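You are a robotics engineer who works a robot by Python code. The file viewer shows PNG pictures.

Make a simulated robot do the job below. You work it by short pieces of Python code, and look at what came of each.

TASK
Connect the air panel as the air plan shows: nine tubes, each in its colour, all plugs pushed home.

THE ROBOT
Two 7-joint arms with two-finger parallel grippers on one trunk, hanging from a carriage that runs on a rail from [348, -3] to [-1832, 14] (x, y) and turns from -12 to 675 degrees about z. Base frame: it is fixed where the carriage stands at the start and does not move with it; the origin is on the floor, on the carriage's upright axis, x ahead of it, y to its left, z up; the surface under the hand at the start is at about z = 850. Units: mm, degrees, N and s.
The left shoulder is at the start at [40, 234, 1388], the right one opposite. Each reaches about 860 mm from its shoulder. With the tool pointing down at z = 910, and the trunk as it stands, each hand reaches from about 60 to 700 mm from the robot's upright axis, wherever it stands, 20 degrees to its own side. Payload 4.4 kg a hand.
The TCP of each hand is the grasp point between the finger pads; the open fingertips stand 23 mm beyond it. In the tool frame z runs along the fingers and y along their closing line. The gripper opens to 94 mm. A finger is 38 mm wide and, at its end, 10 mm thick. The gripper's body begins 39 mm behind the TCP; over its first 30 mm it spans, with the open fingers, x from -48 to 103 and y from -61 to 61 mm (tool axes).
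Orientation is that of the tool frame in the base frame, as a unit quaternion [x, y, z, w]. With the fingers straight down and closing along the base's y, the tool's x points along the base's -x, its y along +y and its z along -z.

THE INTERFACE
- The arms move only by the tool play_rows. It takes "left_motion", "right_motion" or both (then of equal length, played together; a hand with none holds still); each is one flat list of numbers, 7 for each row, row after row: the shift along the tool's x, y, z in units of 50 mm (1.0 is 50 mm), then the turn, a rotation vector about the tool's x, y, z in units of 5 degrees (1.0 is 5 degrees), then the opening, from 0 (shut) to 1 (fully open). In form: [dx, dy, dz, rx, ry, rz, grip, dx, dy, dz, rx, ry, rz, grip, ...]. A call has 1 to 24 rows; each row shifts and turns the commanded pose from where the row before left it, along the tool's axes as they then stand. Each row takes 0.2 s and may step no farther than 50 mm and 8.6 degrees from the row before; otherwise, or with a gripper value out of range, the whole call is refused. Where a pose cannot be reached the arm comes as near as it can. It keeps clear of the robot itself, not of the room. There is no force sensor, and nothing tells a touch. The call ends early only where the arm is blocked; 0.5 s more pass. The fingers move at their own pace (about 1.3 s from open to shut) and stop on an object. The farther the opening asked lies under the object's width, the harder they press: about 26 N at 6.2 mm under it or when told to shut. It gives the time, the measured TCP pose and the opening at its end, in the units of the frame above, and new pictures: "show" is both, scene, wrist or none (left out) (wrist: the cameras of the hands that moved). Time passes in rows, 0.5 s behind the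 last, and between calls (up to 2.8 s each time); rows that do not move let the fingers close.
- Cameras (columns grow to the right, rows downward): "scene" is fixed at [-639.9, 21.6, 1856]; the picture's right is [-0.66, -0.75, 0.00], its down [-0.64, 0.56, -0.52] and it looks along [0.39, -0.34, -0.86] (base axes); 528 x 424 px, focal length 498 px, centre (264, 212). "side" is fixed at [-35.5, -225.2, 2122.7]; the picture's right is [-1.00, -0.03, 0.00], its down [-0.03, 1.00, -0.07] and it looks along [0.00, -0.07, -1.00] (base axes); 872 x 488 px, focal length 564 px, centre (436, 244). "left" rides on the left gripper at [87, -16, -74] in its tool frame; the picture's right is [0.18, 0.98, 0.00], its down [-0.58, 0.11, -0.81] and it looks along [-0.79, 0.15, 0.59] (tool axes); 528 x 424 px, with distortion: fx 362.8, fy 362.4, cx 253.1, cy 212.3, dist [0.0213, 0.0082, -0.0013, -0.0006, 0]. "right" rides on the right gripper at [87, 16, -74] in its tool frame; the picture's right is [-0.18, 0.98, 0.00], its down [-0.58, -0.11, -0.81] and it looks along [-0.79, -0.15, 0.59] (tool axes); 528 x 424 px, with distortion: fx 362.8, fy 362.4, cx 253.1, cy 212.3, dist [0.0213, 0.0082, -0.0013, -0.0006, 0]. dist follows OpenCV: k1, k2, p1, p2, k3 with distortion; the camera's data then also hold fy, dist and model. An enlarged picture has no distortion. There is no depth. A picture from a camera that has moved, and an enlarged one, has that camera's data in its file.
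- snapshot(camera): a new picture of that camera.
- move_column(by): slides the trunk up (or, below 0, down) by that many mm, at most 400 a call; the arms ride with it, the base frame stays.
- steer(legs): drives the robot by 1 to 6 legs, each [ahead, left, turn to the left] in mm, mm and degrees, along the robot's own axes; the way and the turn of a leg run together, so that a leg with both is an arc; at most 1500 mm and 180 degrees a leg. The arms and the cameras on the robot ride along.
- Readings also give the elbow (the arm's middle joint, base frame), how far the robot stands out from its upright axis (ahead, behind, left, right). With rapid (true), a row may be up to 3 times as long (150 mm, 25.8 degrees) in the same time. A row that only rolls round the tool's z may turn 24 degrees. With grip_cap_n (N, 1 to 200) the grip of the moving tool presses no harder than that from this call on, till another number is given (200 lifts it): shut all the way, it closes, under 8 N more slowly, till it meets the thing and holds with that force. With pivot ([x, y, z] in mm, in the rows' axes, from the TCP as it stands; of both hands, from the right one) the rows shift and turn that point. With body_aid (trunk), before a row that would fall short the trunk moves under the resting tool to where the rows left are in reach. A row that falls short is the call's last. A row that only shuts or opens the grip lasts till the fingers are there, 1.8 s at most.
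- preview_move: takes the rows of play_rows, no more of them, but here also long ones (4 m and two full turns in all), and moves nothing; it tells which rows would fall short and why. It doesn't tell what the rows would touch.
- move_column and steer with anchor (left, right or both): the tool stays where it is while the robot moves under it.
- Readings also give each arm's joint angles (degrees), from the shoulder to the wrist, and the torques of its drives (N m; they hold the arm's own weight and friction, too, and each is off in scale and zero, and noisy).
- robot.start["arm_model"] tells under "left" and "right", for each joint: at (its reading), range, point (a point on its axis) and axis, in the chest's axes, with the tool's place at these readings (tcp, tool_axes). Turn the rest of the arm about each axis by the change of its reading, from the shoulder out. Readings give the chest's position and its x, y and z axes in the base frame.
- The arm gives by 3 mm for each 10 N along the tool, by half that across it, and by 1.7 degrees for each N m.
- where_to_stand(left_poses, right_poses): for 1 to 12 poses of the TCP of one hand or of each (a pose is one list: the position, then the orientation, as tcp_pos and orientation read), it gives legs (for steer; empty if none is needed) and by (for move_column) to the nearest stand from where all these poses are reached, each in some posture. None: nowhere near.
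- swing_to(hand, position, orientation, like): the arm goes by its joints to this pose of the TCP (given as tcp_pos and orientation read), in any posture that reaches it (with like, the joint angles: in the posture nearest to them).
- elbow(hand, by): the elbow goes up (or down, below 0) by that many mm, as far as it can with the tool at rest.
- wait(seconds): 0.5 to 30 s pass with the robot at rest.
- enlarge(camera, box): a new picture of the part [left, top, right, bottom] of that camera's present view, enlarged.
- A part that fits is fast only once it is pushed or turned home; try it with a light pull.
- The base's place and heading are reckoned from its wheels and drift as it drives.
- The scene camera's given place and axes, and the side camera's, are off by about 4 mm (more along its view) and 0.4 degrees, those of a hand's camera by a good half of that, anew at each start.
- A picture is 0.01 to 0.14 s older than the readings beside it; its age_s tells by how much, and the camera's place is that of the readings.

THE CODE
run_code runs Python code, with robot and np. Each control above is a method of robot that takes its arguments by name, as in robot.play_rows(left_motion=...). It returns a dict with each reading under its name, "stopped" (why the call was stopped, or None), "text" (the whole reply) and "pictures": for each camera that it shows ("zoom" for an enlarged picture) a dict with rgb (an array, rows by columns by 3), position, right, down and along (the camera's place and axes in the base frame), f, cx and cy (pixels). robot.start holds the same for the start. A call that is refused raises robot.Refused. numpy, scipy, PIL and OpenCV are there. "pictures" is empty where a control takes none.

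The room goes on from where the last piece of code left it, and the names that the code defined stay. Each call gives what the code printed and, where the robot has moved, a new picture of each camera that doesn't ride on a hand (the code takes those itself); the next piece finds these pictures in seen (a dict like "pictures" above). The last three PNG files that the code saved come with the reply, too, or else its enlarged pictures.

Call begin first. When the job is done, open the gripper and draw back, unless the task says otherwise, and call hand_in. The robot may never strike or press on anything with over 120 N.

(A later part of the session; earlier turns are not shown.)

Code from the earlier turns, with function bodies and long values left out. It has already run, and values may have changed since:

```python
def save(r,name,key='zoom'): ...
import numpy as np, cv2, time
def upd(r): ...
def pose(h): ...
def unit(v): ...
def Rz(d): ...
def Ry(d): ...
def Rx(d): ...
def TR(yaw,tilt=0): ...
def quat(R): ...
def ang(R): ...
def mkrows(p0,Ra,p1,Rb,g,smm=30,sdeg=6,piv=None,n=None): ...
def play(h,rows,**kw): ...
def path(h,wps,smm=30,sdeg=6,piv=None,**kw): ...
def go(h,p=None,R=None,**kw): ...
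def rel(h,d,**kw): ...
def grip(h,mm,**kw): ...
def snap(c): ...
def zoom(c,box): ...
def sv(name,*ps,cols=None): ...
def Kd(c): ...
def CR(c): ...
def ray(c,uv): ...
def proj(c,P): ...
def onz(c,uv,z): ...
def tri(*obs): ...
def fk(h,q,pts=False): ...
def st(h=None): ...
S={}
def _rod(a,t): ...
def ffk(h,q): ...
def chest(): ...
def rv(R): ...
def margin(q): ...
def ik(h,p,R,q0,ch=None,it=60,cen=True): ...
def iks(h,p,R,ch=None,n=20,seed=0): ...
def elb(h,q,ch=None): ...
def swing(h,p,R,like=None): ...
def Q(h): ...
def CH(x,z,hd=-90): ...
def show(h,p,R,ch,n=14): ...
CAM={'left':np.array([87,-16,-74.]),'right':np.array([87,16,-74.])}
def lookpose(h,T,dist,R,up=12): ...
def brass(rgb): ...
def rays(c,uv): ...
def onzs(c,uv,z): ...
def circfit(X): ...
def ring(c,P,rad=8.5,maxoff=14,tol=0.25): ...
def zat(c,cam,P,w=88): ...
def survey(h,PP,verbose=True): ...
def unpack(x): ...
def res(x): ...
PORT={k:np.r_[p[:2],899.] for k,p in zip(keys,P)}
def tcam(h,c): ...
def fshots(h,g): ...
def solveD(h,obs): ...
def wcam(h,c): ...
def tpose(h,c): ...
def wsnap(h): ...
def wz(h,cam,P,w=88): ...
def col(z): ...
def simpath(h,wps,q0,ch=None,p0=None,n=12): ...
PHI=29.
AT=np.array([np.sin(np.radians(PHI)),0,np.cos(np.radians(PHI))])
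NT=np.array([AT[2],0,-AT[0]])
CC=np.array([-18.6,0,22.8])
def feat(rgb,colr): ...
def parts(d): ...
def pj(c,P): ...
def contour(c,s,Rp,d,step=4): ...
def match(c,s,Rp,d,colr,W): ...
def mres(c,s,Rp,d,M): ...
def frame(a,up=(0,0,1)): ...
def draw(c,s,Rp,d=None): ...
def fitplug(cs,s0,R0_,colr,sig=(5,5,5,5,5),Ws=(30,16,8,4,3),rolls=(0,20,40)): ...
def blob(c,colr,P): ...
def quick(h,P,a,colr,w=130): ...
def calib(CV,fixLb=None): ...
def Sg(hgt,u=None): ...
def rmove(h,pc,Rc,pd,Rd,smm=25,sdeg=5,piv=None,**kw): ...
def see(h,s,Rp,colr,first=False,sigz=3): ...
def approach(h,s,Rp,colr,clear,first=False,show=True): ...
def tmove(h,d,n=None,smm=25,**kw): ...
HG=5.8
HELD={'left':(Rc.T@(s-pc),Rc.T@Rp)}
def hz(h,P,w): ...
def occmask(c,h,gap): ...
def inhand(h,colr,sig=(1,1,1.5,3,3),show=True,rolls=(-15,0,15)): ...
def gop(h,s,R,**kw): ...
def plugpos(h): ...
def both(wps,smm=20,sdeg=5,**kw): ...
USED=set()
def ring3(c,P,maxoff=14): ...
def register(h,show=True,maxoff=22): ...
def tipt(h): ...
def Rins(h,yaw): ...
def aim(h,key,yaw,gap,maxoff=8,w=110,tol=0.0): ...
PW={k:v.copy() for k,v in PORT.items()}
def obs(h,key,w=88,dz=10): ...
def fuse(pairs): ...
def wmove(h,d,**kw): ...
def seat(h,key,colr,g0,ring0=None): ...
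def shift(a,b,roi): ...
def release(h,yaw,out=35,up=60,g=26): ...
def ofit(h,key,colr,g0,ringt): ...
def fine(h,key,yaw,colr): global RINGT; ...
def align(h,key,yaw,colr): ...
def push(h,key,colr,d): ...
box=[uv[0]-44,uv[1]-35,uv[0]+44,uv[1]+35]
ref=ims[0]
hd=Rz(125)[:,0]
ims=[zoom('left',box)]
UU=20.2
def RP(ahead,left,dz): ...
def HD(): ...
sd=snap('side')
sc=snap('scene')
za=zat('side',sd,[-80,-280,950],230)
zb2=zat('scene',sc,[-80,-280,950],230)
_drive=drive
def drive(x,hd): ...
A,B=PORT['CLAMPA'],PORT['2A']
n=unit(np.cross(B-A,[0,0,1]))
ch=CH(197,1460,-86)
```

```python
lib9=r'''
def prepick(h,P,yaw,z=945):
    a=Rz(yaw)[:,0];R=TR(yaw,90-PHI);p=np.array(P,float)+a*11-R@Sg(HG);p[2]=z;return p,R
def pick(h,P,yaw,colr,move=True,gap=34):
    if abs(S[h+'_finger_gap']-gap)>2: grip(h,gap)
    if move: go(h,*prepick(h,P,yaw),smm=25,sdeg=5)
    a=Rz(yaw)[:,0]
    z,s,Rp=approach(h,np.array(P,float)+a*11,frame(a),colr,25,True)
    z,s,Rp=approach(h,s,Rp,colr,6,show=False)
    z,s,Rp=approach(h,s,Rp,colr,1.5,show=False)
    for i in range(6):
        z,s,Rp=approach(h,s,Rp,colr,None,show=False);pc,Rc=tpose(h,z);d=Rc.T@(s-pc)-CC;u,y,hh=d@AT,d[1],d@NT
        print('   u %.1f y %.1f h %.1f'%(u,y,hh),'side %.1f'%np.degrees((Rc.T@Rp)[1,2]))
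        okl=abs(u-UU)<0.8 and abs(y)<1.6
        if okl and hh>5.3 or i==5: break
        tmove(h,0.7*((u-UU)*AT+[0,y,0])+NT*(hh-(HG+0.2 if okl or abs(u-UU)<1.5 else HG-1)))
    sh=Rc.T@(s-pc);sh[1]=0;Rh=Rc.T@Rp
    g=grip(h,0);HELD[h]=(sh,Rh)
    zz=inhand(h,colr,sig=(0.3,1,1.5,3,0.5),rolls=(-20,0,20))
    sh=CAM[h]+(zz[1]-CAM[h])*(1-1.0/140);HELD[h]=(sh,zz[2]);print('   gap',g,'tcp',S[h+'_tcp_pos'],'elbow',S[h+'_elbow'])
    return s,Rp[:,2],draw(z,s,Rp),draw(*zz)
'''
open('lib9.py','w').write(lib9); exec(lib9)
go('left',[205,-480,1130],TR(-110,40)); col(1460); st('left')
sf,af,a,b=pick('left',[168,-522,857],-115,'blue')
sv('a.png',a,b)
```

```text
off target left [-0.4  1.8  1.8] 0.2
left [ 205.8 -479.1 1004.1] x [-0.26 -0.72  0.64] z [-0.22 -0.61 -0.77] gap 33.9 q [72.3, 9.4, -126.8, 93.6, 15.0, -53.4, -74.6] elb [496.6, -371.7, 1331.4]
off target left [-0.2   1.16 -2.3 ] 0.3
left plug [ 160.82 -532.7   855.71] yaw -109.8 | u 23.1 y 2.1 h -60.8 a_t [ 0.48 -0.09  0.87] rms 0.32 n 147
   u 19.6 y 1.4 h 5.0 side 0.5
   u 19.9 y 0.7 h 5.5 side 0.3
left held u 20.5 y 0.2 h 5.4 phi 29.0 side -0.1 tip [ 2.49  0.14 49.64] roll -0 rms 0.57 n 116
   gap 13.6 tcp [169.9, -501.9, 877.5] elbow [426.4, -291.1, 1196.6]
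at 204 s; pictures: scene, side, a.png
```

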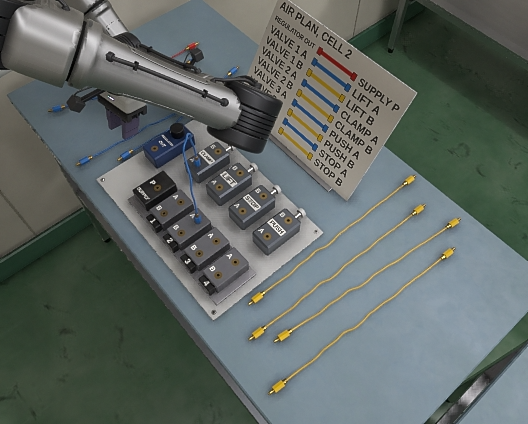

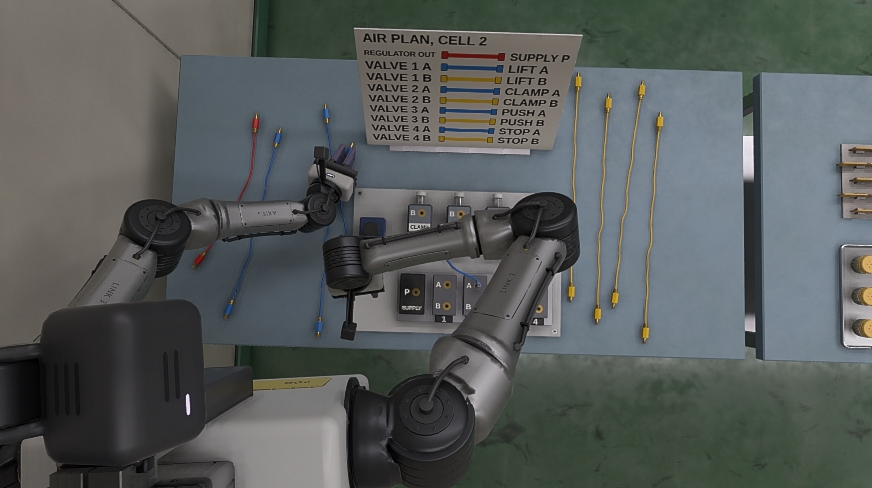

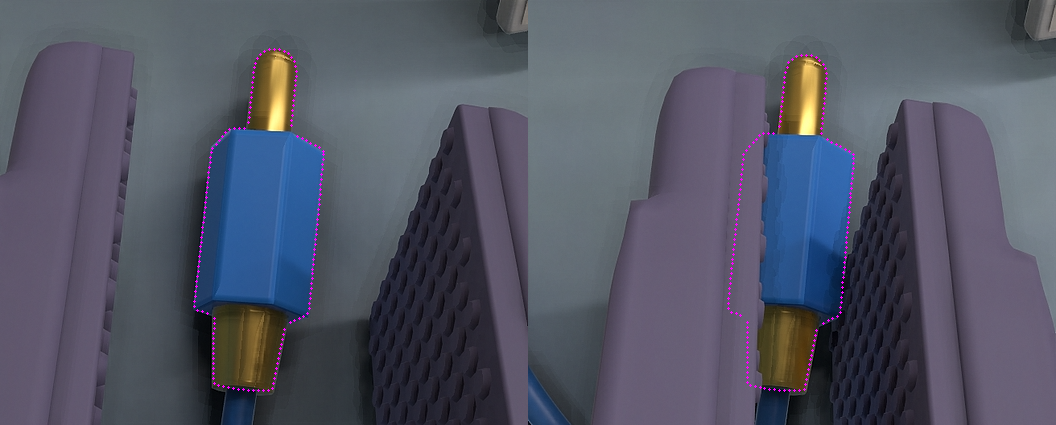

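```python
wmove('left',[0,0,8]); gop('left',[178,-517,887],TR(-102,25),smm=15,sdeg=4)
go('right',*prepick('right',[218,-128,857],92,965),smm=25,sdeg=5); st('right')
upd(robot.elbow(hand='right',by=50)); st('right')
sn,an,a,b=pick('right',[218,-128,857],92,'blue',move=False)
sv('a.png',a,b)
```

```text
off target left [-2.31 -2.56 -1.91] 0.1
right [ 218.1 -149.2  965.1] x [-0.01  0.48  0.87] z [-0.03  0.87 -0.48] gap 33.8 q [34.9, 15.0, -95.2, 89.7, 96.2, -84.2, 75.4] elb [-85.6, -270.7, 1157.2]
right [ 219.3 -149.6  964.5] x [-0.02  0.49  0.87] z [-0.03  0.87 -0.49] gap 33.8 q [48.3, 11.4, -114.0, 89.6, 110.7, -69.3, 71.6] elb [-59.8, -332.1, 1203.7]
right plug [ 218.47 -118.24  855.67] yaw 87.2 | u 22.1 y 0.7 h -81.2 a_t [0.48 0.08 0.87] rms 0.38 n 146
   u 21.5 y 0.6 h 3.9 side 0.4
   u 21.0 y -0.3 h 5.2 side 0.4
   u 20.9 y -0.3 h 5.2 side 0.4
   u 21.0 y -0.3 h 5.1 side 0.3
   u 20.6 y -0.6 h 5.3 side 0.3
   u 20.6 y -0.6 h 5.3 side 0.3
right held u 20.8 y -0.2 h 5.4 phi 29.4 side 0.7 tip [ 2.67 -0.01 49.88] roll 6 rms 0.75 n 108
   gap 13.9 tcp [215.9, -148.0, 878.6] elbow [-42.3, -288.7, 1162.1]
at 217 s; pictures: scene, side, a.png
```

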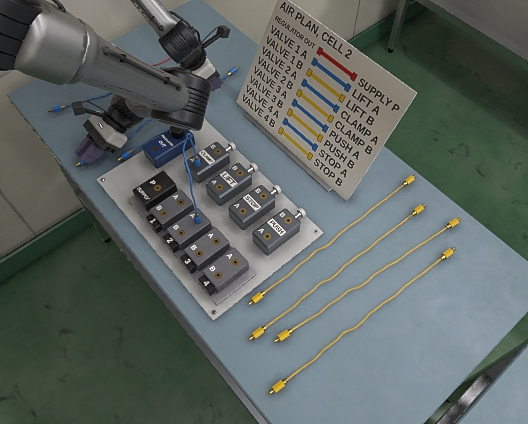

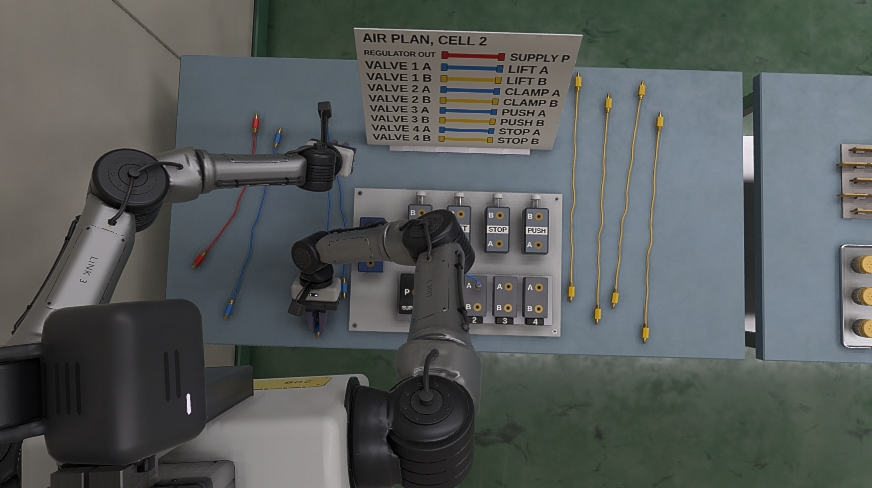

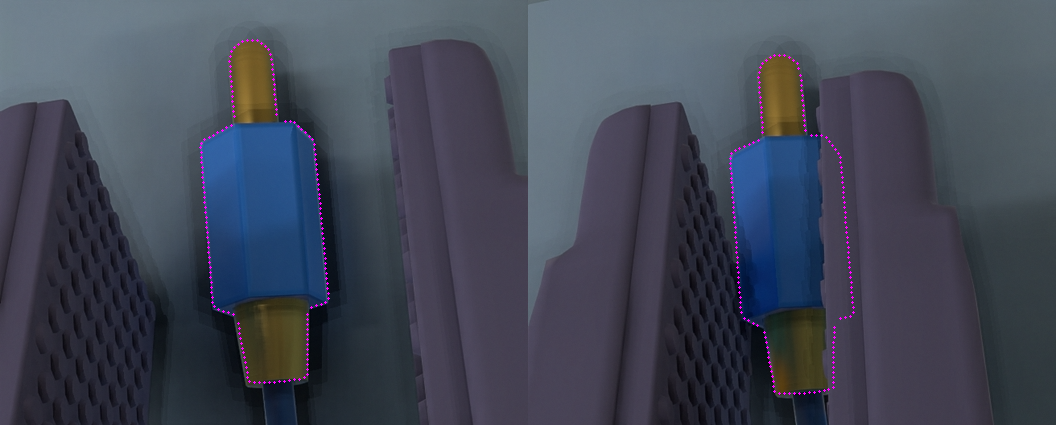

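```python
lib9=lib9.replace("if okl and hh>5.3 or i==5: break","if (okl and (hh>5.6 or (hh>4.7 and i>0 and hh-hl<0.25 and want>hl+0.4))) or i==5: break\n        hl=hh;want=(HG+0.2 if okl or abs(u-UU)<1.5 else HG-1)"); exec(lib9)
wmove('right',[0,0,10])
both([{'left':([185,-505,900],TR(-100,25)),'right':([217,-135,888],TR(88,45))},{'left':([190,-460,950],TR(-92,0)),'right':([205,-180,950],TR(95,5))},
      {'left':([200,-405,975],TR(-84,-29)),'right':([180,-205,975],TR(105,-29))}])
zl=inhand('left','blue'); zr=inhand('right','blue')
col(1560); st()
drive(-190,-90); st()
sv('a.png',draw(*zl),draw(*zr),snap('left'),snap('right'))
```

```text
left held u 20.3 y 0.2 h 5.6 phi 29.9 side -0.0 tip [ 2.76  0.17 49.32] roll -2 rms 0.54 n 120
right held u 20.7 y -0.1 h 5.4 phi 30.4 side 0.4 tip [ 2.9  -0.03 49.68] roll 0 rms 0.74 n 122
left [ 203.7 -425.5 1105.6] x [ 0.08 -0.87 -0.49] z [-0.05  0.48 -0.87] gap 13.6 q [66.4, 5.1, -108.3, 68.3, 102.3, -74.9, -118.1] elb [465.3, -363.1, 1402.1]
right [ 173.  -183.9 1106.8] x [-0.22  0.84 -0.49] z [ 0.12 -0.47 -0.87] gap 13.7 q [52.7, 11.3, -133.1, 127.7, 6.7, -99.3, 125.1] elb [-63.4, -344.1, 1315.4]
base [200.8, 0.2, -85.8] chest [198.2, -0.0, 1561.3] out [567.0, 94.0, 317.0, 366.0] t 224.3
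base [-179.2, 4.0, -89.9] [-176.5, 2.9, 1560.7] [567.0, 94.0, 317.0, 365.0] elbows [59.5, -377.9, 1402.0] [-461.7, -320.4, 1318.5]
left [-203.6 -421.8 1106.1] x [ 0.02 -0.87 -0.49] z [-0.01  0.49 -0.87] gap 13.6 q [66.4, 5.2, -108.3, 68.4, 102.3, -74.9, -118.1] elb [59.5, -377.9, 1402.0]
right [-215.4 -178.8 1106.2] x [-0.16  0.86 -0.48] z [ 0.09 -0.48 -0.87] gap 13.7 q [52.7, 11.3, -133.0, 127.7, 6.8, -99.3, 125.0] elb [-461.7, -320.4, 1318.5]
base [-179.2, 4.0, -89.9] chest [-176.5, 2.9, 1560.7] out [567.0, 94.0, 317.0, 365.0] t 227.4
at 228 s; pictures: scene, side, a.png
```

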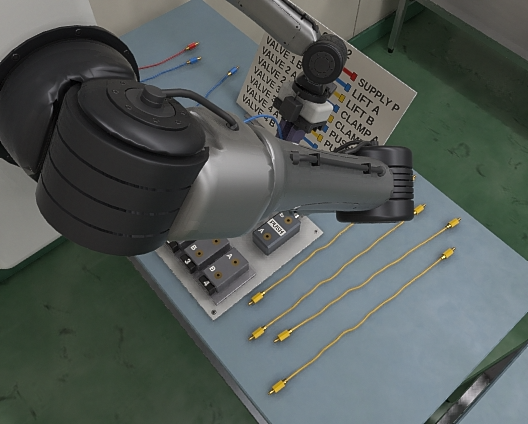

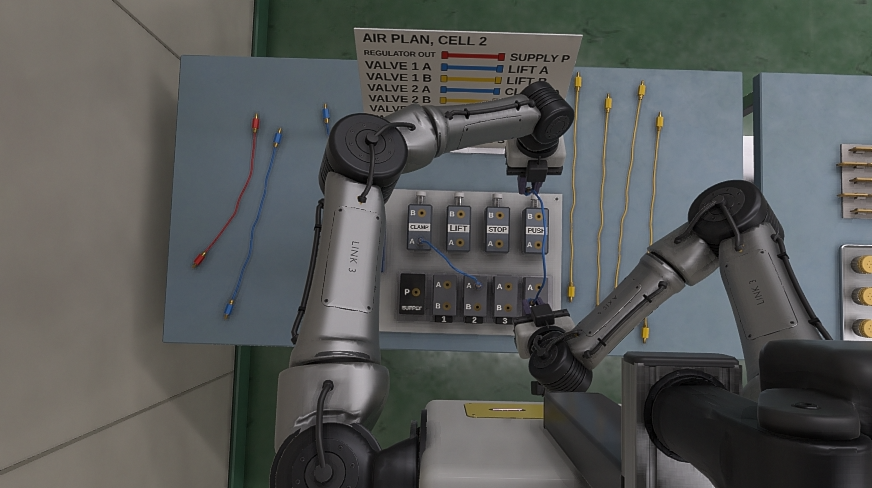

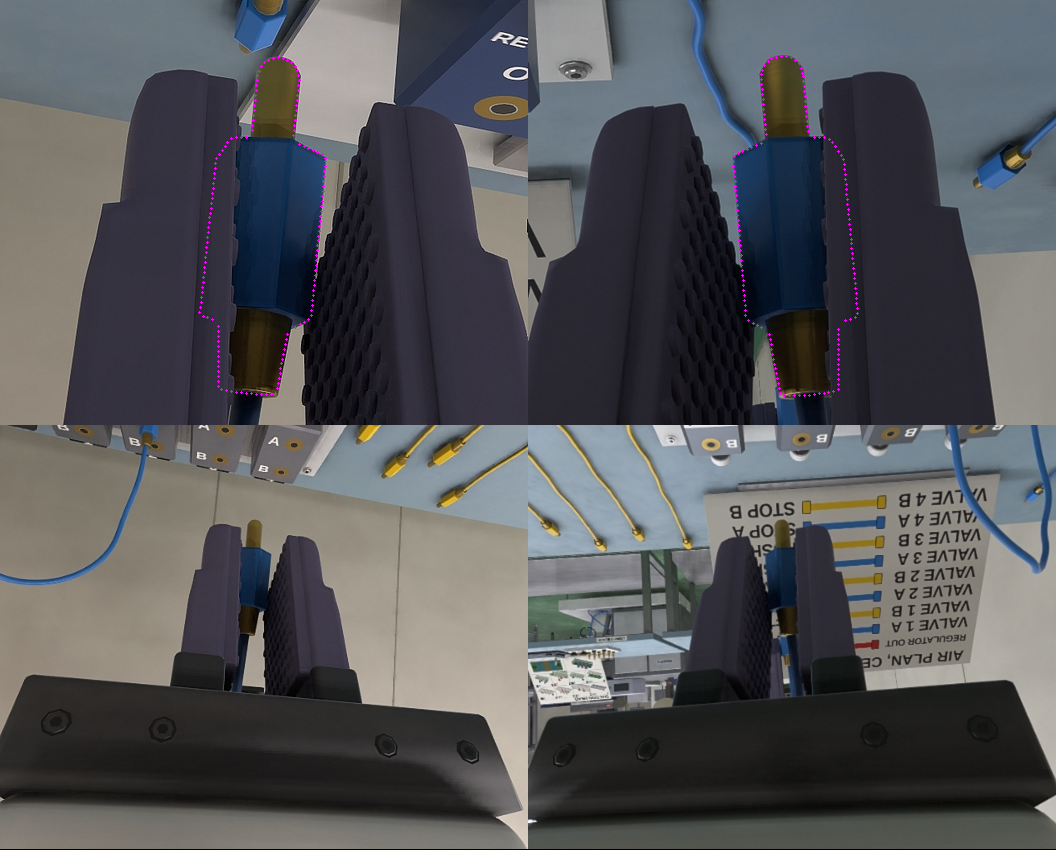

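```python
lib10=r'''
def vq(f,*a,**k):
    import io,contextlib
    b=io.StringIO()
    try:
        with contextlib.redirect_stdout(b): r=f(*a,**k)
    except Exception:
        print(b.getvalue()); raise
    L=b.getvalue().strip().split('\n')
    for l in L[:-2]:
        if 'STOP' in l.split(' ')[0]: print(l)
    print('\n'.join(L[-2:])); return r
def insert(h,key,yaw,colr,reg=True):
    gop(h,PW[key]+[0,0,36],Rins(h,yaw),smm=15,sdeg=4)
    if reg: register(h,maxoff=8)
    vq(lambda:(aim(h,key,yaw,10),aim(h,key,yaw,4.5)))
    d,a,b=vq(align,h,key,yaw,colr)
    if np.linalg.norm(d[:2])>1.2: sv('a.png',a,b); print('NOT ALIGNED'); return False
    ok,ims=push(h,key,colr,d); print('OK' if ok else 'CHECK'); sv('a.png',a,b,ims[0],ims[-1]); return ok
def reset_pw():
    for k in PW: PW[k]=PORT[k].copy()
'''
open('lib10.py','w').write(lib10); exec(lib10)
col(1460); register('left'); register('right')
both([{'left':(PW['STOPA']+[0,-15,55],TR(-64,-29.5)),'right':(PW['4A']+[-12,18,62],TR(116,-29.8))}])
ok=insert('left','STOPA',-64,'blue')
```

```text
register left ['1A', 'LIFTA', 'STOPA', 'PUSHA', 'PUSHB'] [-1.79 -0.93 -0.11  0.07] z 898.3 rms 0.07
register right ['LIFTA', 'LIFTB', 'STOPA', 'PUSHA'] [ 0.23 -0.32 -0.33  0.08] z 898.0 rms 0.11
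off target left [-0.17 -2.54  0.49] 0.5
register left ['3B', 'STOPA', 'PUSHA'] [ 0.39  0.62  0.27 -0.27] z 898.3 rms 0.13
left STOPA ring-tip: toward cam -3.5 side 0.7 down 22.9 | ring z 898.4 r 8.45 arc 1.00 tilt 0.3
  left STOPA ring-tip: toward cam -0.0 side 1.1 down 9.8 | ring z 898.1 r 8.43 arc 1.00 tilt 0.3
  left STOPA ring-tip: toward cam 1.3 side -0.5 down 1.0 | ring z 898.1 r 8.41 arc 0.90 tilt 0.3
  fused ring-tip: toward cam 0.3 side -0.6 down 1.5 obs axis [-0.01  0.01 -1.  ] rms 0.90 n 154
  shoulder gap 9.1 axis [ 0.   -0.01 -1.  ] rms 1.25 n 158 tcp [-165.3, -336.1, 938.5] tq [16.24, -1.73, 7.34, 3.39]
  shoulder gap -0.6 axis [ 0.01  0.02 -1.  ] rms 1.12 n 138 tcp [-165.6, -337.4, 928.4] tq [13.74, -0.19, 5.15, 0.69]
  shoulder gap -0.5 axis [ 0.01  0.01 -1.  ] rms 1.25 n 138 tcp [-165.9, -337.0, 928.6] tq [18.86, -2.09, 8.83, 3.9]
  depth by tcp: pushed 13.8 pulled 13.6
OK
at 238 s; pictures: scene, side, a.png
```

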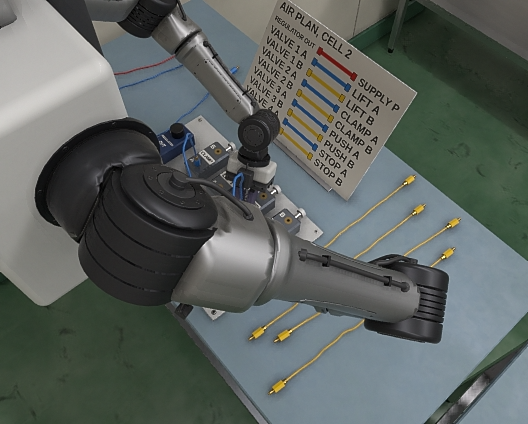

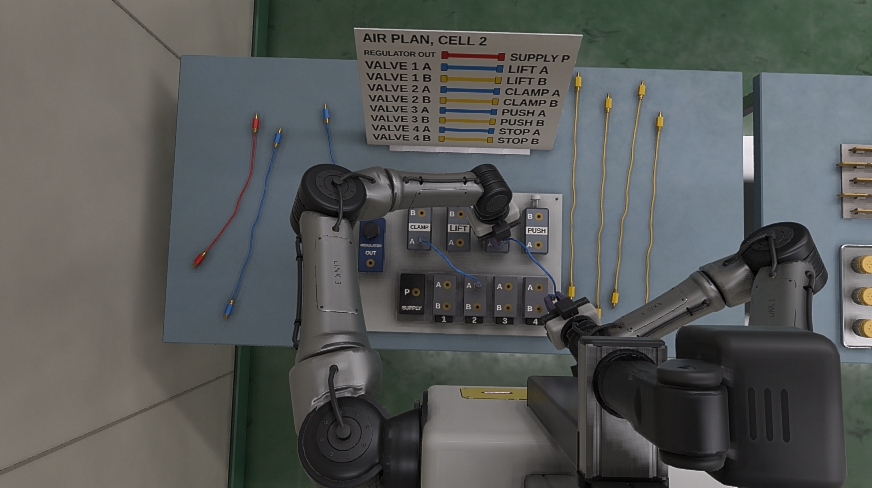

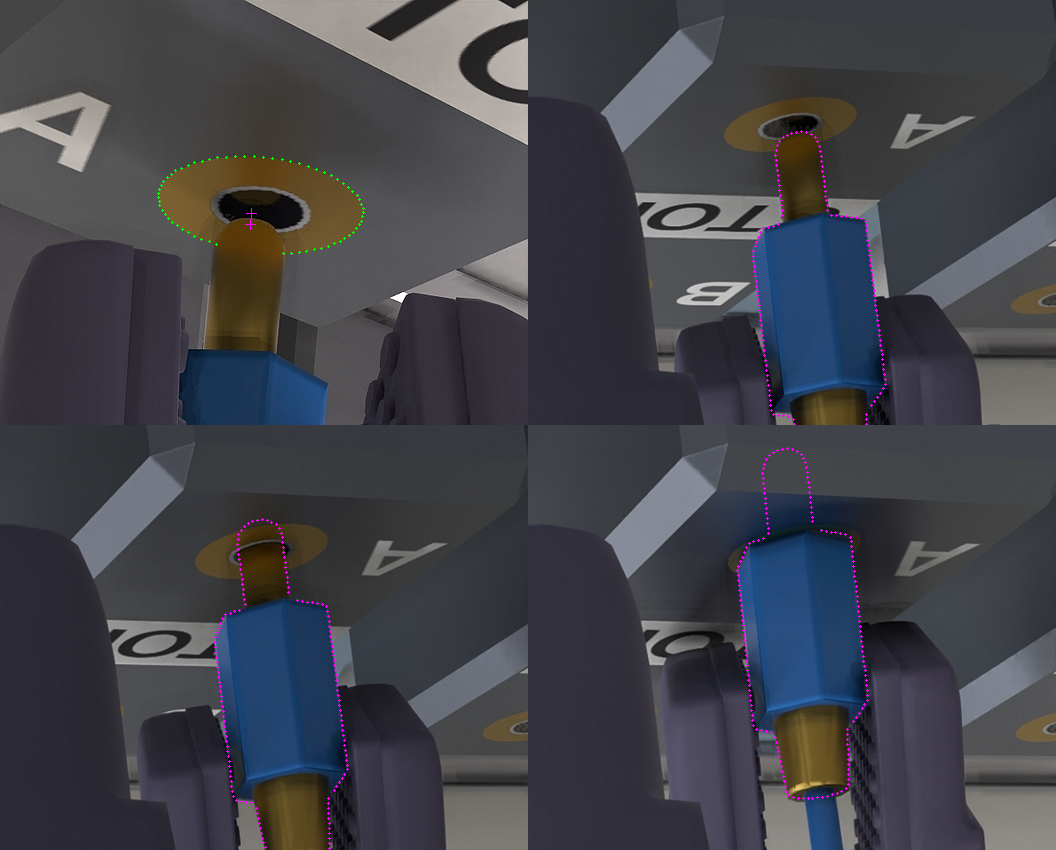

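```python
release('left',-64); USED.add('STOPA'); grip('left',70)
ok=insert('right','4A',116,'blue')
```

```text
off target left [0.26 0.16 2.5 ] 0.0
register right ['3A', '4A', 'LIFTA'] [-0.46  0.61 -2.03  0.14] z 896.2 rms 0.12
right 4A ring-tip: toward cam 2.4 side -0.7 down 22.5 | ring z 896.1 r 8.43 arc 1.00 tilt 0.2
  right 4A ring-tip: toward cam -0.9 side -0.2 down 9.7 | ring z 897.5 r 8.58 arc 1.00 tilt 0.1
  right 4A ring-tip: toward cam 0.9 side 0.5 down 1.2 | ring z 897.2 r 8.57 arc 0.89 tilt 0.1
  fused ring-tip: toward cam -0.0 side 0.6 down 1.7 obs axis [ 0.01 -0.02 -1.  ] rms 0.54 n 138
  shoulder gap 10.4 axis [ 0.01 -0.02 -1.  ] rms 0.70 n 150 tcp [-270.6, -207.5, 939.1] tq [5.88, 3.21, 2.29, 6.82]
  shoulder gap -0.1 axis [ 0. -0. -1.] rms 0.64 n 130 tcp [-270.7, -208.6, 928.7] tq [5.28, 2.41, 2.35, 3.43]
  shoulder gap -0.4 axis [ 0.01 -0.   -1.  ] rms 0.72 n 130 tcp [-270.5, -208.9, 928.9] tq [7.24, 1.35, 3.4, 10.5]
  depth by tcp: pushed 13.2 pulled 13.0
OK
at 250 s; pictures: scene, side, a.png
```

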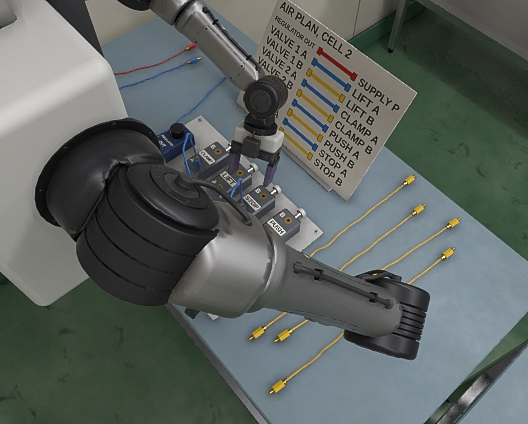

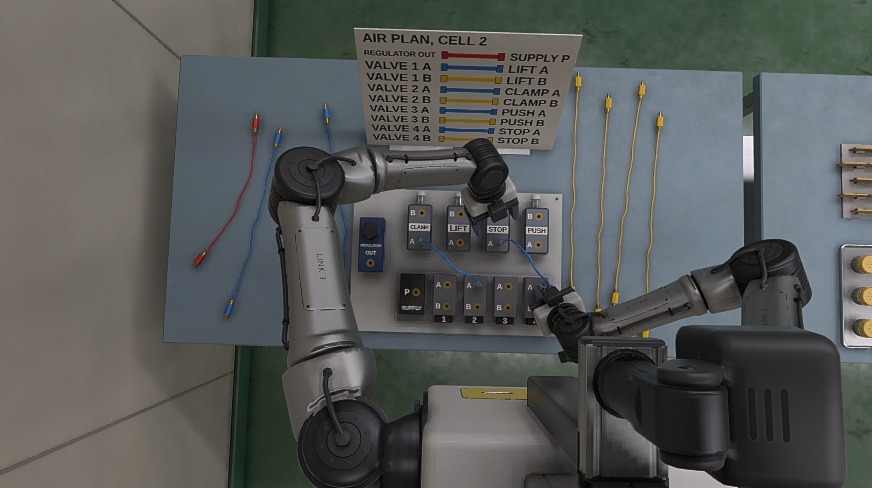

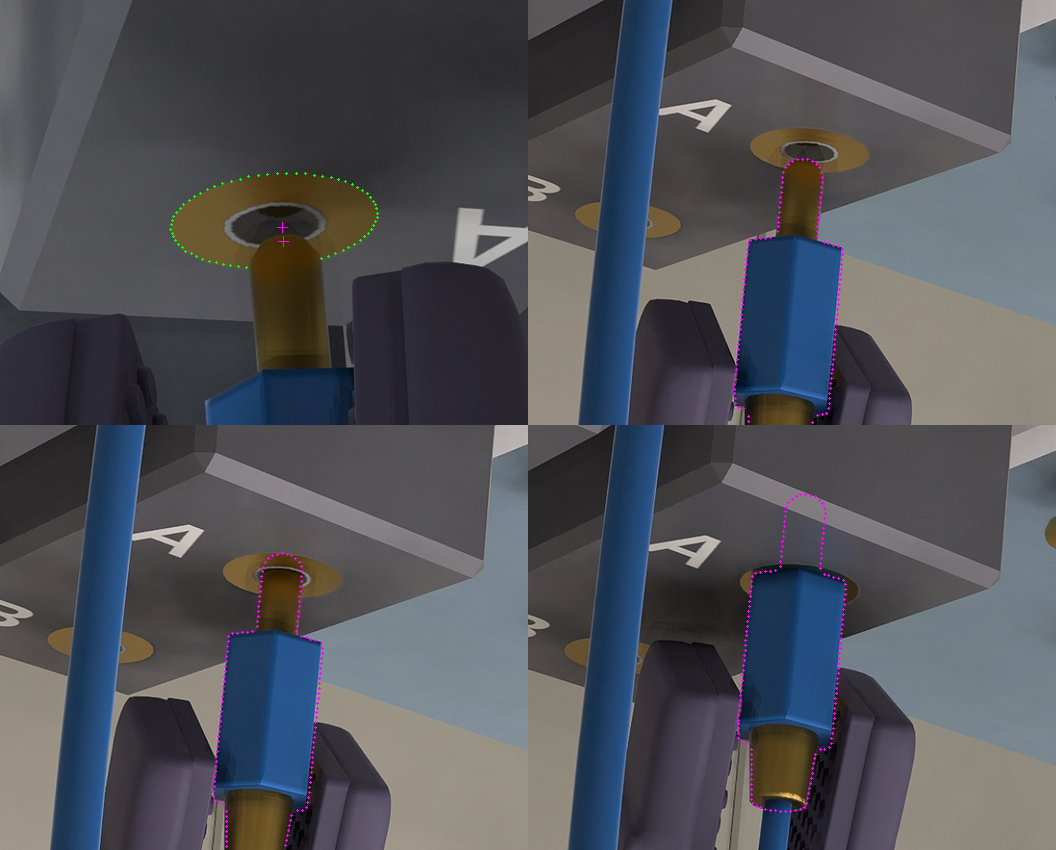

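```python
def travel_blue():
    grip('right',34); grip('left',34); col(1600)
    go('left',RP(460,10,-450),TR(-90+HD(),30)); go('right',RP(200,-100,-440),TR(92+HD(),15))
release('right',116,out=45,up=75); USED.add('4A')
travel_blue(); st()
drive(190,-88); col(1470)
go('right',[165,-190,960],TR(90,25)); st('right')
v=wsnap('right'); z,s,Rp,rms,n=see('right',np.array([168,-204,857.]),frame([0,1,0]),'blue',True); print(s,Rp[:,2],rms,n)
zz=wz('right',v,[155,-200,857],220)
sv('a.png',v,zz)
```

```text
off target left [-0.06  0.7   2.9 ] 0.2
left [-168.8 -457.8 1151.2] x [ 0.   -0.87  0.5 ] z [-0.   -0.5  -0.87] gap 34.5 q [74.4, 9.8, -125.3, 97.2, 33.2, -65.7, -63.8] elb [95.9, -393.7, 1481.3]
right [-278.9 -198.4 1162.7] x [-0.03  0.97  0.25] z [-0.01  0.25 -0.97] gap 34.0 q [45.2, 34.5, -100.9, 126.8, 53.3, -84.7, 95.3] elb [-599.9, -265.2, 1366.6]
base [-179.2, 4.0, -89.9] chest [-178.5, 2.2, 1601.0] out [521.0, 94.0, 344.0, 491.0] t 262.1
base [177.4, -2.8, -88.4] [176.3, -1.0, 1602.0] [521.0, 94.0, 345.0, 491.0] elbows [461.6, -387.7, 1484.0] [-236.0, -278.0, 1366.5]
off target right [-1.8 -0.5 -1.9] 0.5
right [ 163.2 -190.5  958.1] x [-0.    0.9   0.43] z [ 0.    0.43 -0.9 ] gap 34.0 q [38.2, 20.9, -98.8, 105.6, 60.8, -79.3, 90.5] elb [-154.6, -271.3, 1184.1]
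[ 164.98 -206.62  855.93] [-0.05  1.    0.01] 0.5269621248737011 143
at 268 s; pictures: scene, side, a.png
```

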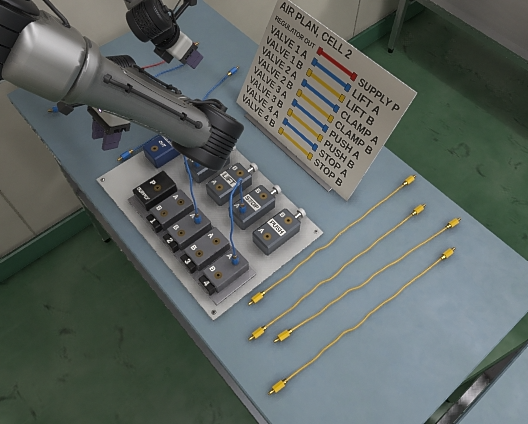

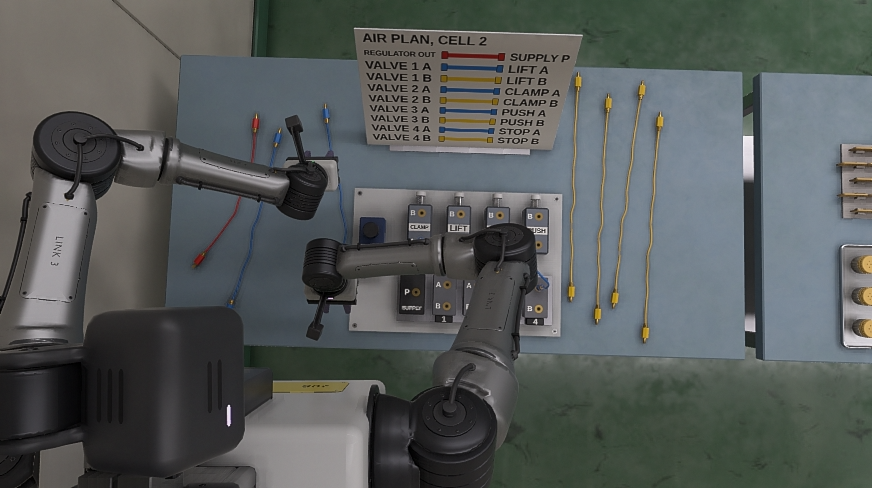

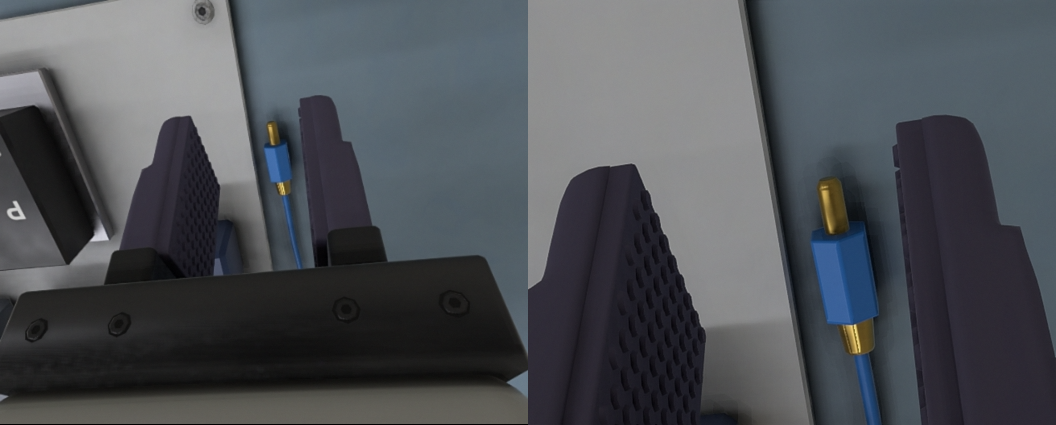

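```python
sB,RB=s.copy(),Rp.copy()
go('right',[175,-150,950],TR(90,30)); v1=wsnap('right'); z1=wz('right',v1,[147,-112,857],88)
go('right',[235,-150,950],TR(90,30)); v2=wsnap('right'); z2=wz('right',v2,[147,-112,857],88)
sv('a.png',z1,z2)
```

```text
off target right [ 1.5 -2.3  1.3] 0.4
at 270 s; pictures: scene, side, a.png
```

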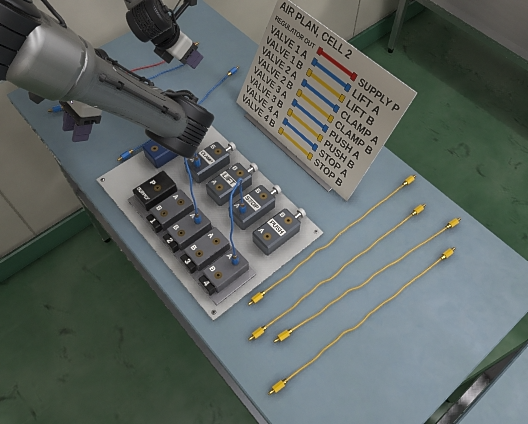

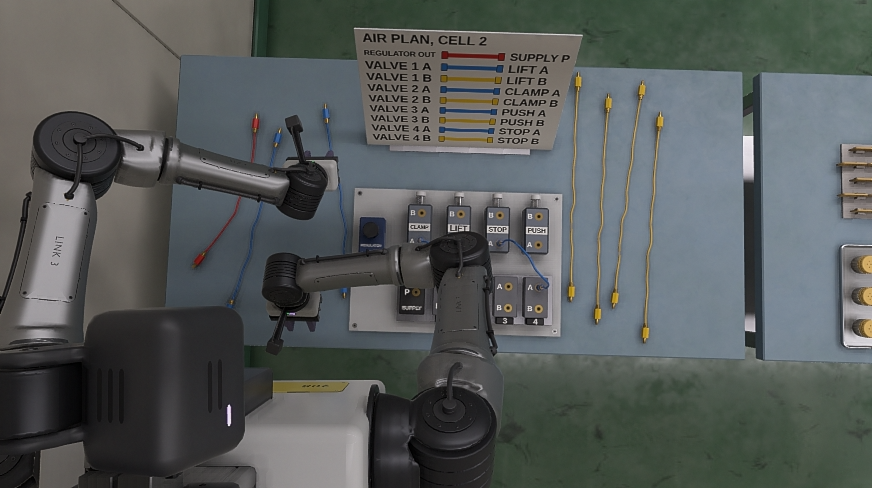

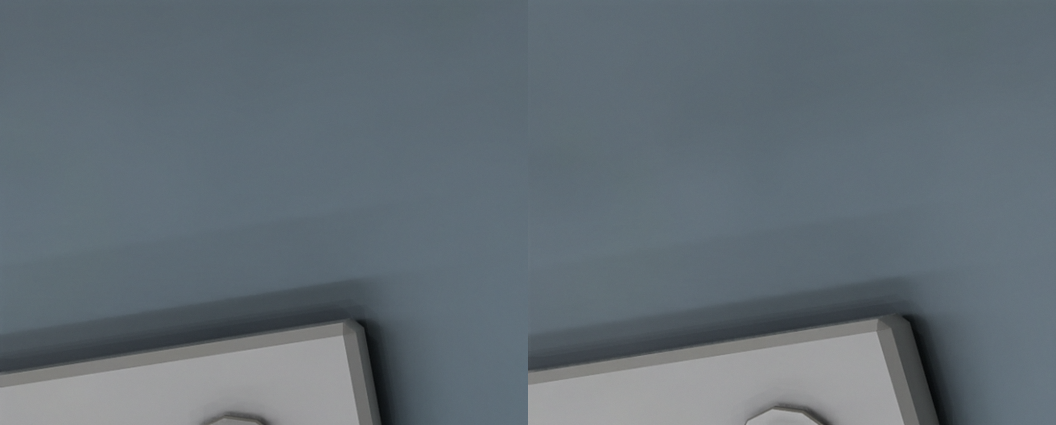

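```python
def slide(h,s,Rp,colr,dest,dyaw=0,tipz=857.5,gap=24,flip=False):
    a=Rp[:,2];yaw=np.degrees(np.arctan2(a[1],a[0]));R=TR(yaw+(180 if flip else 0),0);c=s-a*11
    grip(h,gap);go(h,[c[0],c[1],915],R)
    for zt in (895,tipz+22.8):
        v=wsnap(h);z=wz(h,v,s-a*8,170);z['occ']=occmask(tcam(h,z),h,S[h+'_finger_gap'])
        s,Rp,rms,n,x=fitplug([z],s,frame(a),colr,sig=(0.7,5,5,3,1),Ws=(30,16,8,4));pc,Rc=tpose(h,z);c=s-Rp[:,2]*11
        print(s,rms,n,Rc.T@(c-pc)); rmove(h,pc,Rc,np.array([c[0],c[1],zt]),R,smm=10)
    i1=draw(z,s,Rp);print(S[h+'_tcp_pos'],grip(h,9));i2=snap(h)
    p,R=pose(h);go(h,[dest[0],dest[1],p[2]+1],Rz(dyaw)@R,smm=10,sdeg=3);i3=snap(h);print(S[h+'_finger_gap'])
    grip(h,30);wmove(h,[0,0,65]);sv('a.png',i1,i2,i3,snap(h))
slide('right',sB,RB,'blue',[222,-195])
```

```text
off target right [-2.39  1.41 -1.4 ] 0.4
[ 165.75 -205.25  856.19] 1.1721607503784401 185 [-0.02  2.02 57.77]
[ 164.85 -207.09  856.84] 1.3207427560112182 185 [-0.04  0.32 40.33]
[163.0, -216.5, 879.3] 13.6
off target right [ 3.8  1.3 -0.9] 0.1
13.6
at 279 s; pictures: scene, side, a.png
```

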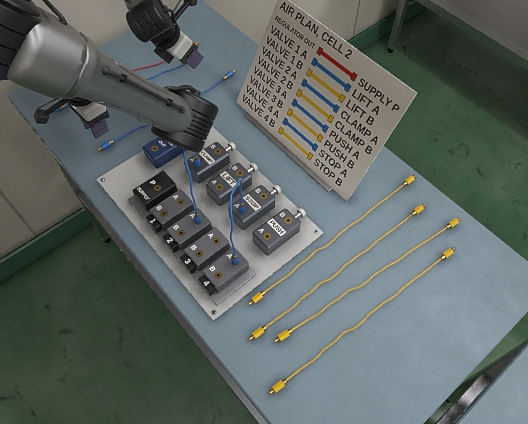

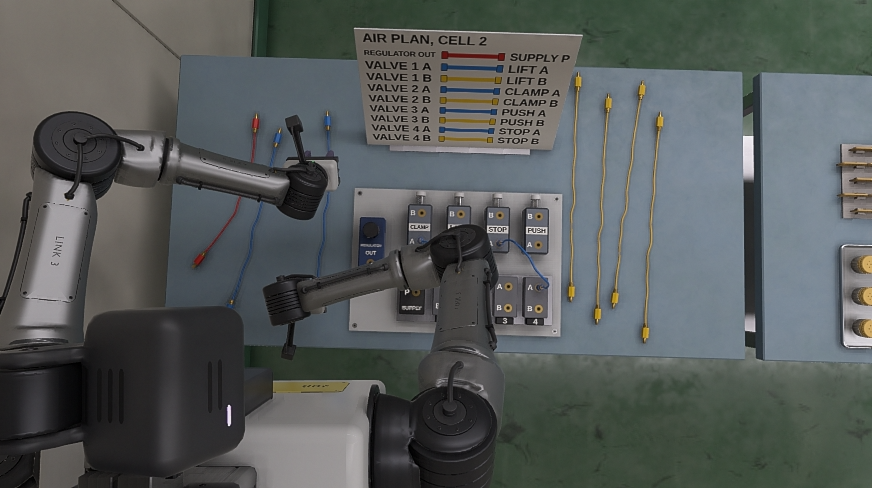

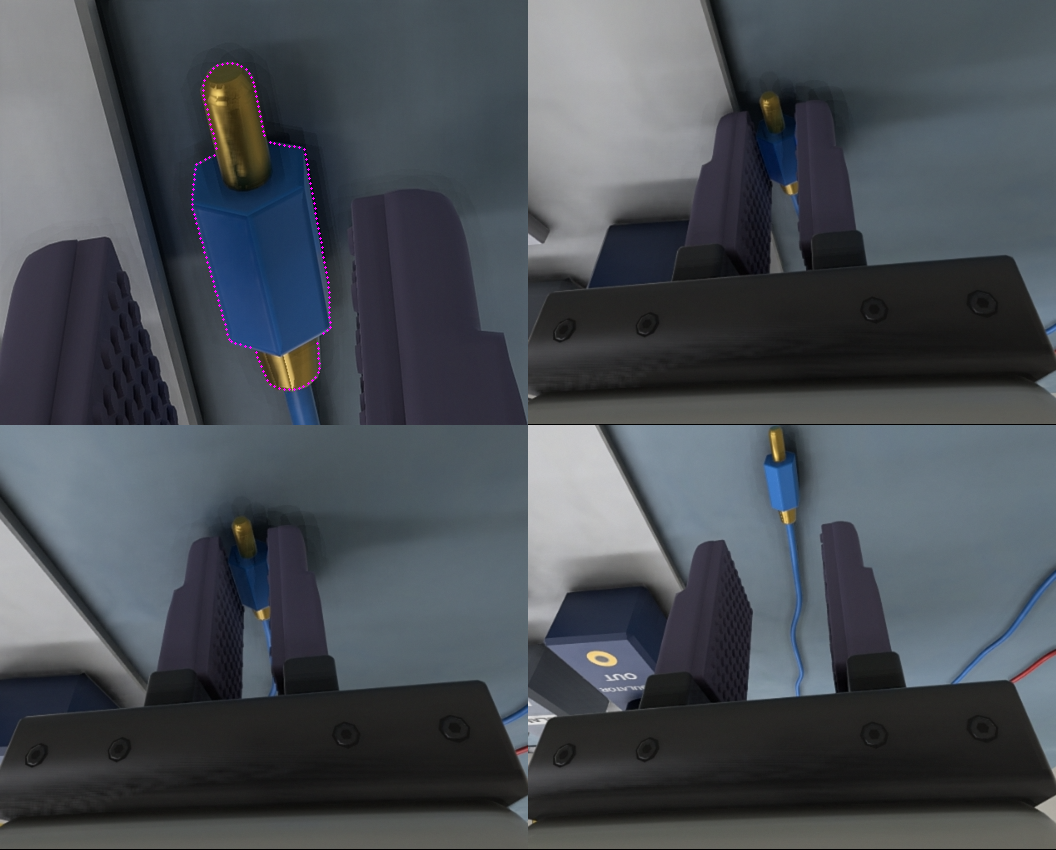

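```python
sd=snap('side'); P=onz(sd,(329,121),857)+[-6,-4,0]; print(P)
wmove('right',[0,0,30]); col(1445)
sf,af,a,b=pick('left',P,-90,'blue')
wmove('left',[0,0,8]); gop('left',sf-af*17+[0,0,30],TR(-90,25),smm=15,sdeg=4)
go('right',*prepick('right',[225,-192,857],90,965),smm=25,sdeg=5)
upd(robot.elbow(hand='right',by=60)); st('right')
sn,an,c,d=pick('right',[225,-192,857],90,'blue',move=False)
sv('a.png',a,b,c,d)
```

```text
[ 212.9  -593.46  857.  ]
left plug [ 215.39 -603.76  856.31] yaw -85.8 | u 19.3 y -1.6 h -63.1 a_t [ 0.48 -0.08  0.87] rms 0.27 n 146
   u 19.1 y -1.4 h 4.7 side -0.1
   u 19.1 y 0.2 h 5.3 side -0.1
   u 19.5 y 0.4 h 5.2 side -0.2
left held u 20.1 y 0.3 h 5.2 phi 29.2 side -0.0 tip [ 2.17  0.33 49.45] roll -13 rms 0.48 n 122
   gap 13.6 tcp [215.0, -571.4, 878.2] elbow [393.7, -317.8, 1197.6]
off target left [ 2.34 -0.26 -1.76] 0.7
right [ 225.1 -211.1  965. ] x [-0.    0.48  0.88] z [-0.    0.88 -0.48] gap 29.9 q [50.0, 6.5, -108.0, 79.3, 114.5, -78.7, 67.8] elb [-60.6, -331.9, 1194.4]
right plug [ 227.82 -182.56  855.39] yaw 87.7 | u 19.7 y 2.6 h -80.6 a_t [0.48 0.04 0.88] rms 0.31 n 147
   u 20.4 y -1.4 h 4.3 side -0.2
   u 20.7 y -0.3 h 5.0 side -0.2
   u 20.8 y -0.3 h 4.8 side -0.2
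right held u 21.5 y -0.3 h 4.9 phi 29.8 side -0.6 tip [ 2.67 -0.42 50.73] roll 2 rms 0.44 n 117
   gap 13.6 tcp [223.8, -213.1, 876.5] elbow [-26.0, -293.0, 1160.9]
at 299 s; pictures: scene, side, a.png
```

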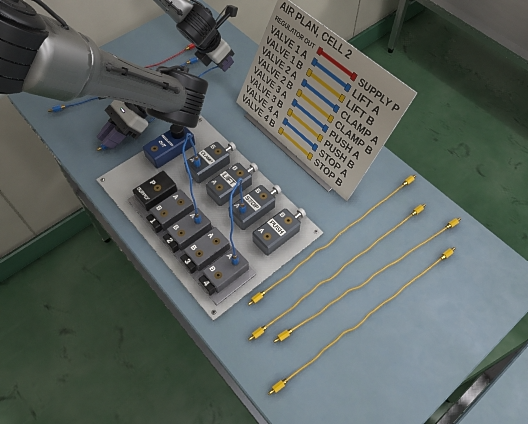

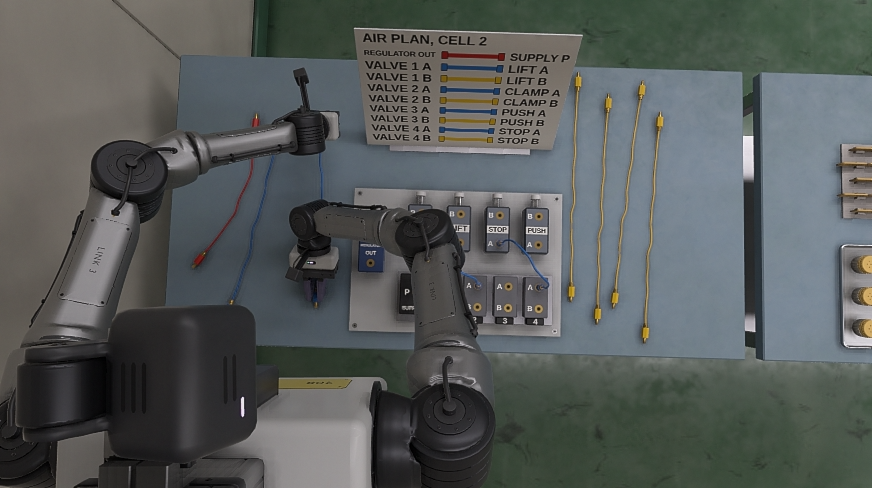

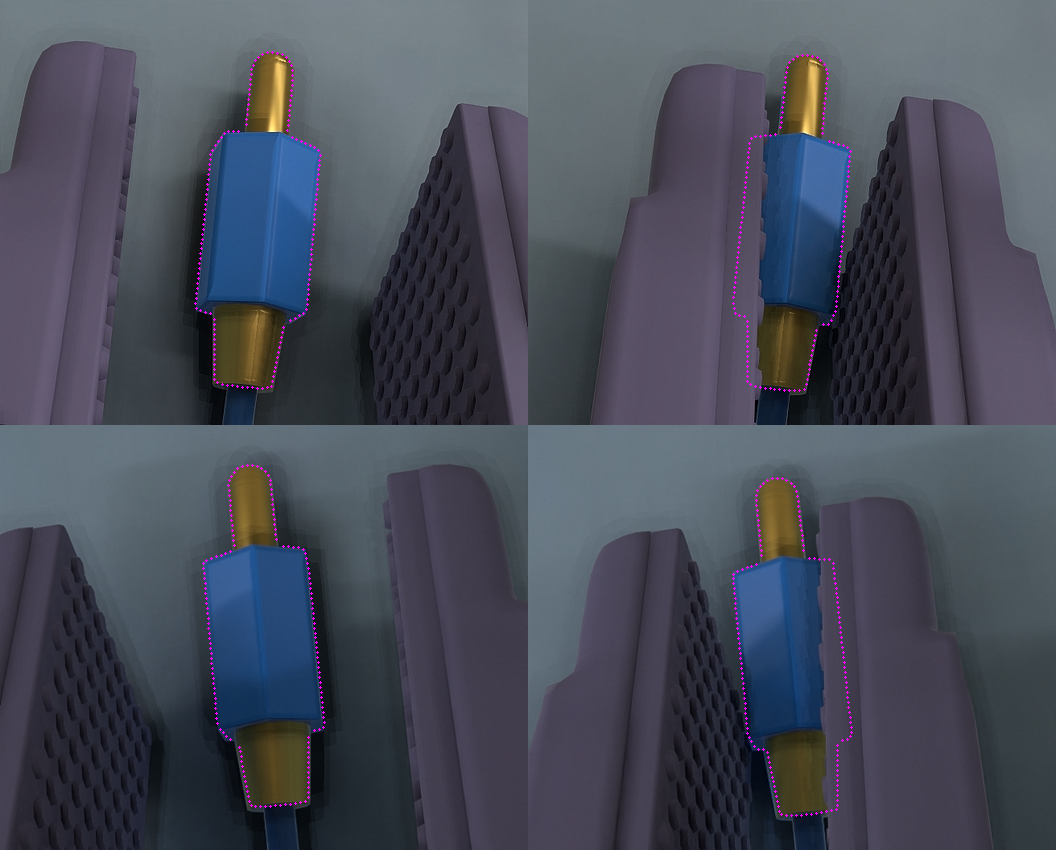

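```python
UU=19.7
grip('right',34); wmove('right',[0,0,12])
sn,an,c,d=pick('right',sn-an*11,88,'blue',move=False)
wmove('right',[0,0,10])
both([{'left':([215,-575,900],TR(-90,25)),'right':([225,-195,888],TR(88,45))},{'left':([210,-490,950],TR(-88,0)),'right':([210,-205,950],TR(93,5))},
      {'left':([195,-405,975],TR(-88,-29)),'right':([180,-205,975],TR(98,-29))}])
zl=inhand('left','blue'); zr=inhand('right','blue')
col(1560)
drive(-240,-90); st()
sv('a.png',snap('left'),snap('right'))
```

```text
right plug [ 225.72 -182.17  856.08] yaw 88.2 | u 21.6 y -0.7 h -6.1 a_t [ 0.48 -0.01  0.88] rms 0.49 n 148
   u 19.9 y -0.8 h 5.0 side -0.1
   u 20.1 y -0.7 h 5.2 side -0.1
right held u 20.0 y -0.1 h 5.2 phi 29.7 side 0.1 tip [ 2.16 -0.04 49.26] roll 1 rms 0.46 n 116
   gap 13.8 tcp [224.9, -212.5, 878.2] elbow [-28.7, -290.9, 1158.8]
left held u 20.0 y 0.2 h 5.5 phi 30.9 side -0.3 tip [ 2.7   0.17 48.94] roll -1 rms 0.58 n 119
right held u 19.8 y -0.1 h 5.4 phi 31.3 side 0.5 tip [ 2.6   0.03 48.78] roll 4 rms 0.79 n 123
base [-232.5, 3.6, -88.3] [-232.6, 1.6, 1560.6] [568.0, 94.0, 349.0, 303.0] elbows [48.2, -372.1, 1413.8] [-428.7, -359.0, 1356.3]
left [-214.6 -425.1 1121.4] x [ 0.02 -0.88 -0.48] z [-0.02  0.48 -0.88] gap 13.7 q [68.4, 10.1, -108.4, 74.4, 101.7, -75.3, -118.3] elb [48.2, -372.1, 1413.8]
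right [-233.5 -179.6 1121.4] x [-0.12  0.87 -0.48] z [ 0.07 -0.48 -0.88] gap 13.8 q [60.2, -1.4, -136.3, 126.2, 19.8, -100.3, 140.0] elb [-428.7, -359.0, 1356.3]
base [-232.5, 3.6, -88.3] chest [-232.6, 1.6, 1560.6] out [568.0, 94.0, 349.0, 303.0] t 313.3
at 313 s; pictures: scene, side, a.png
```

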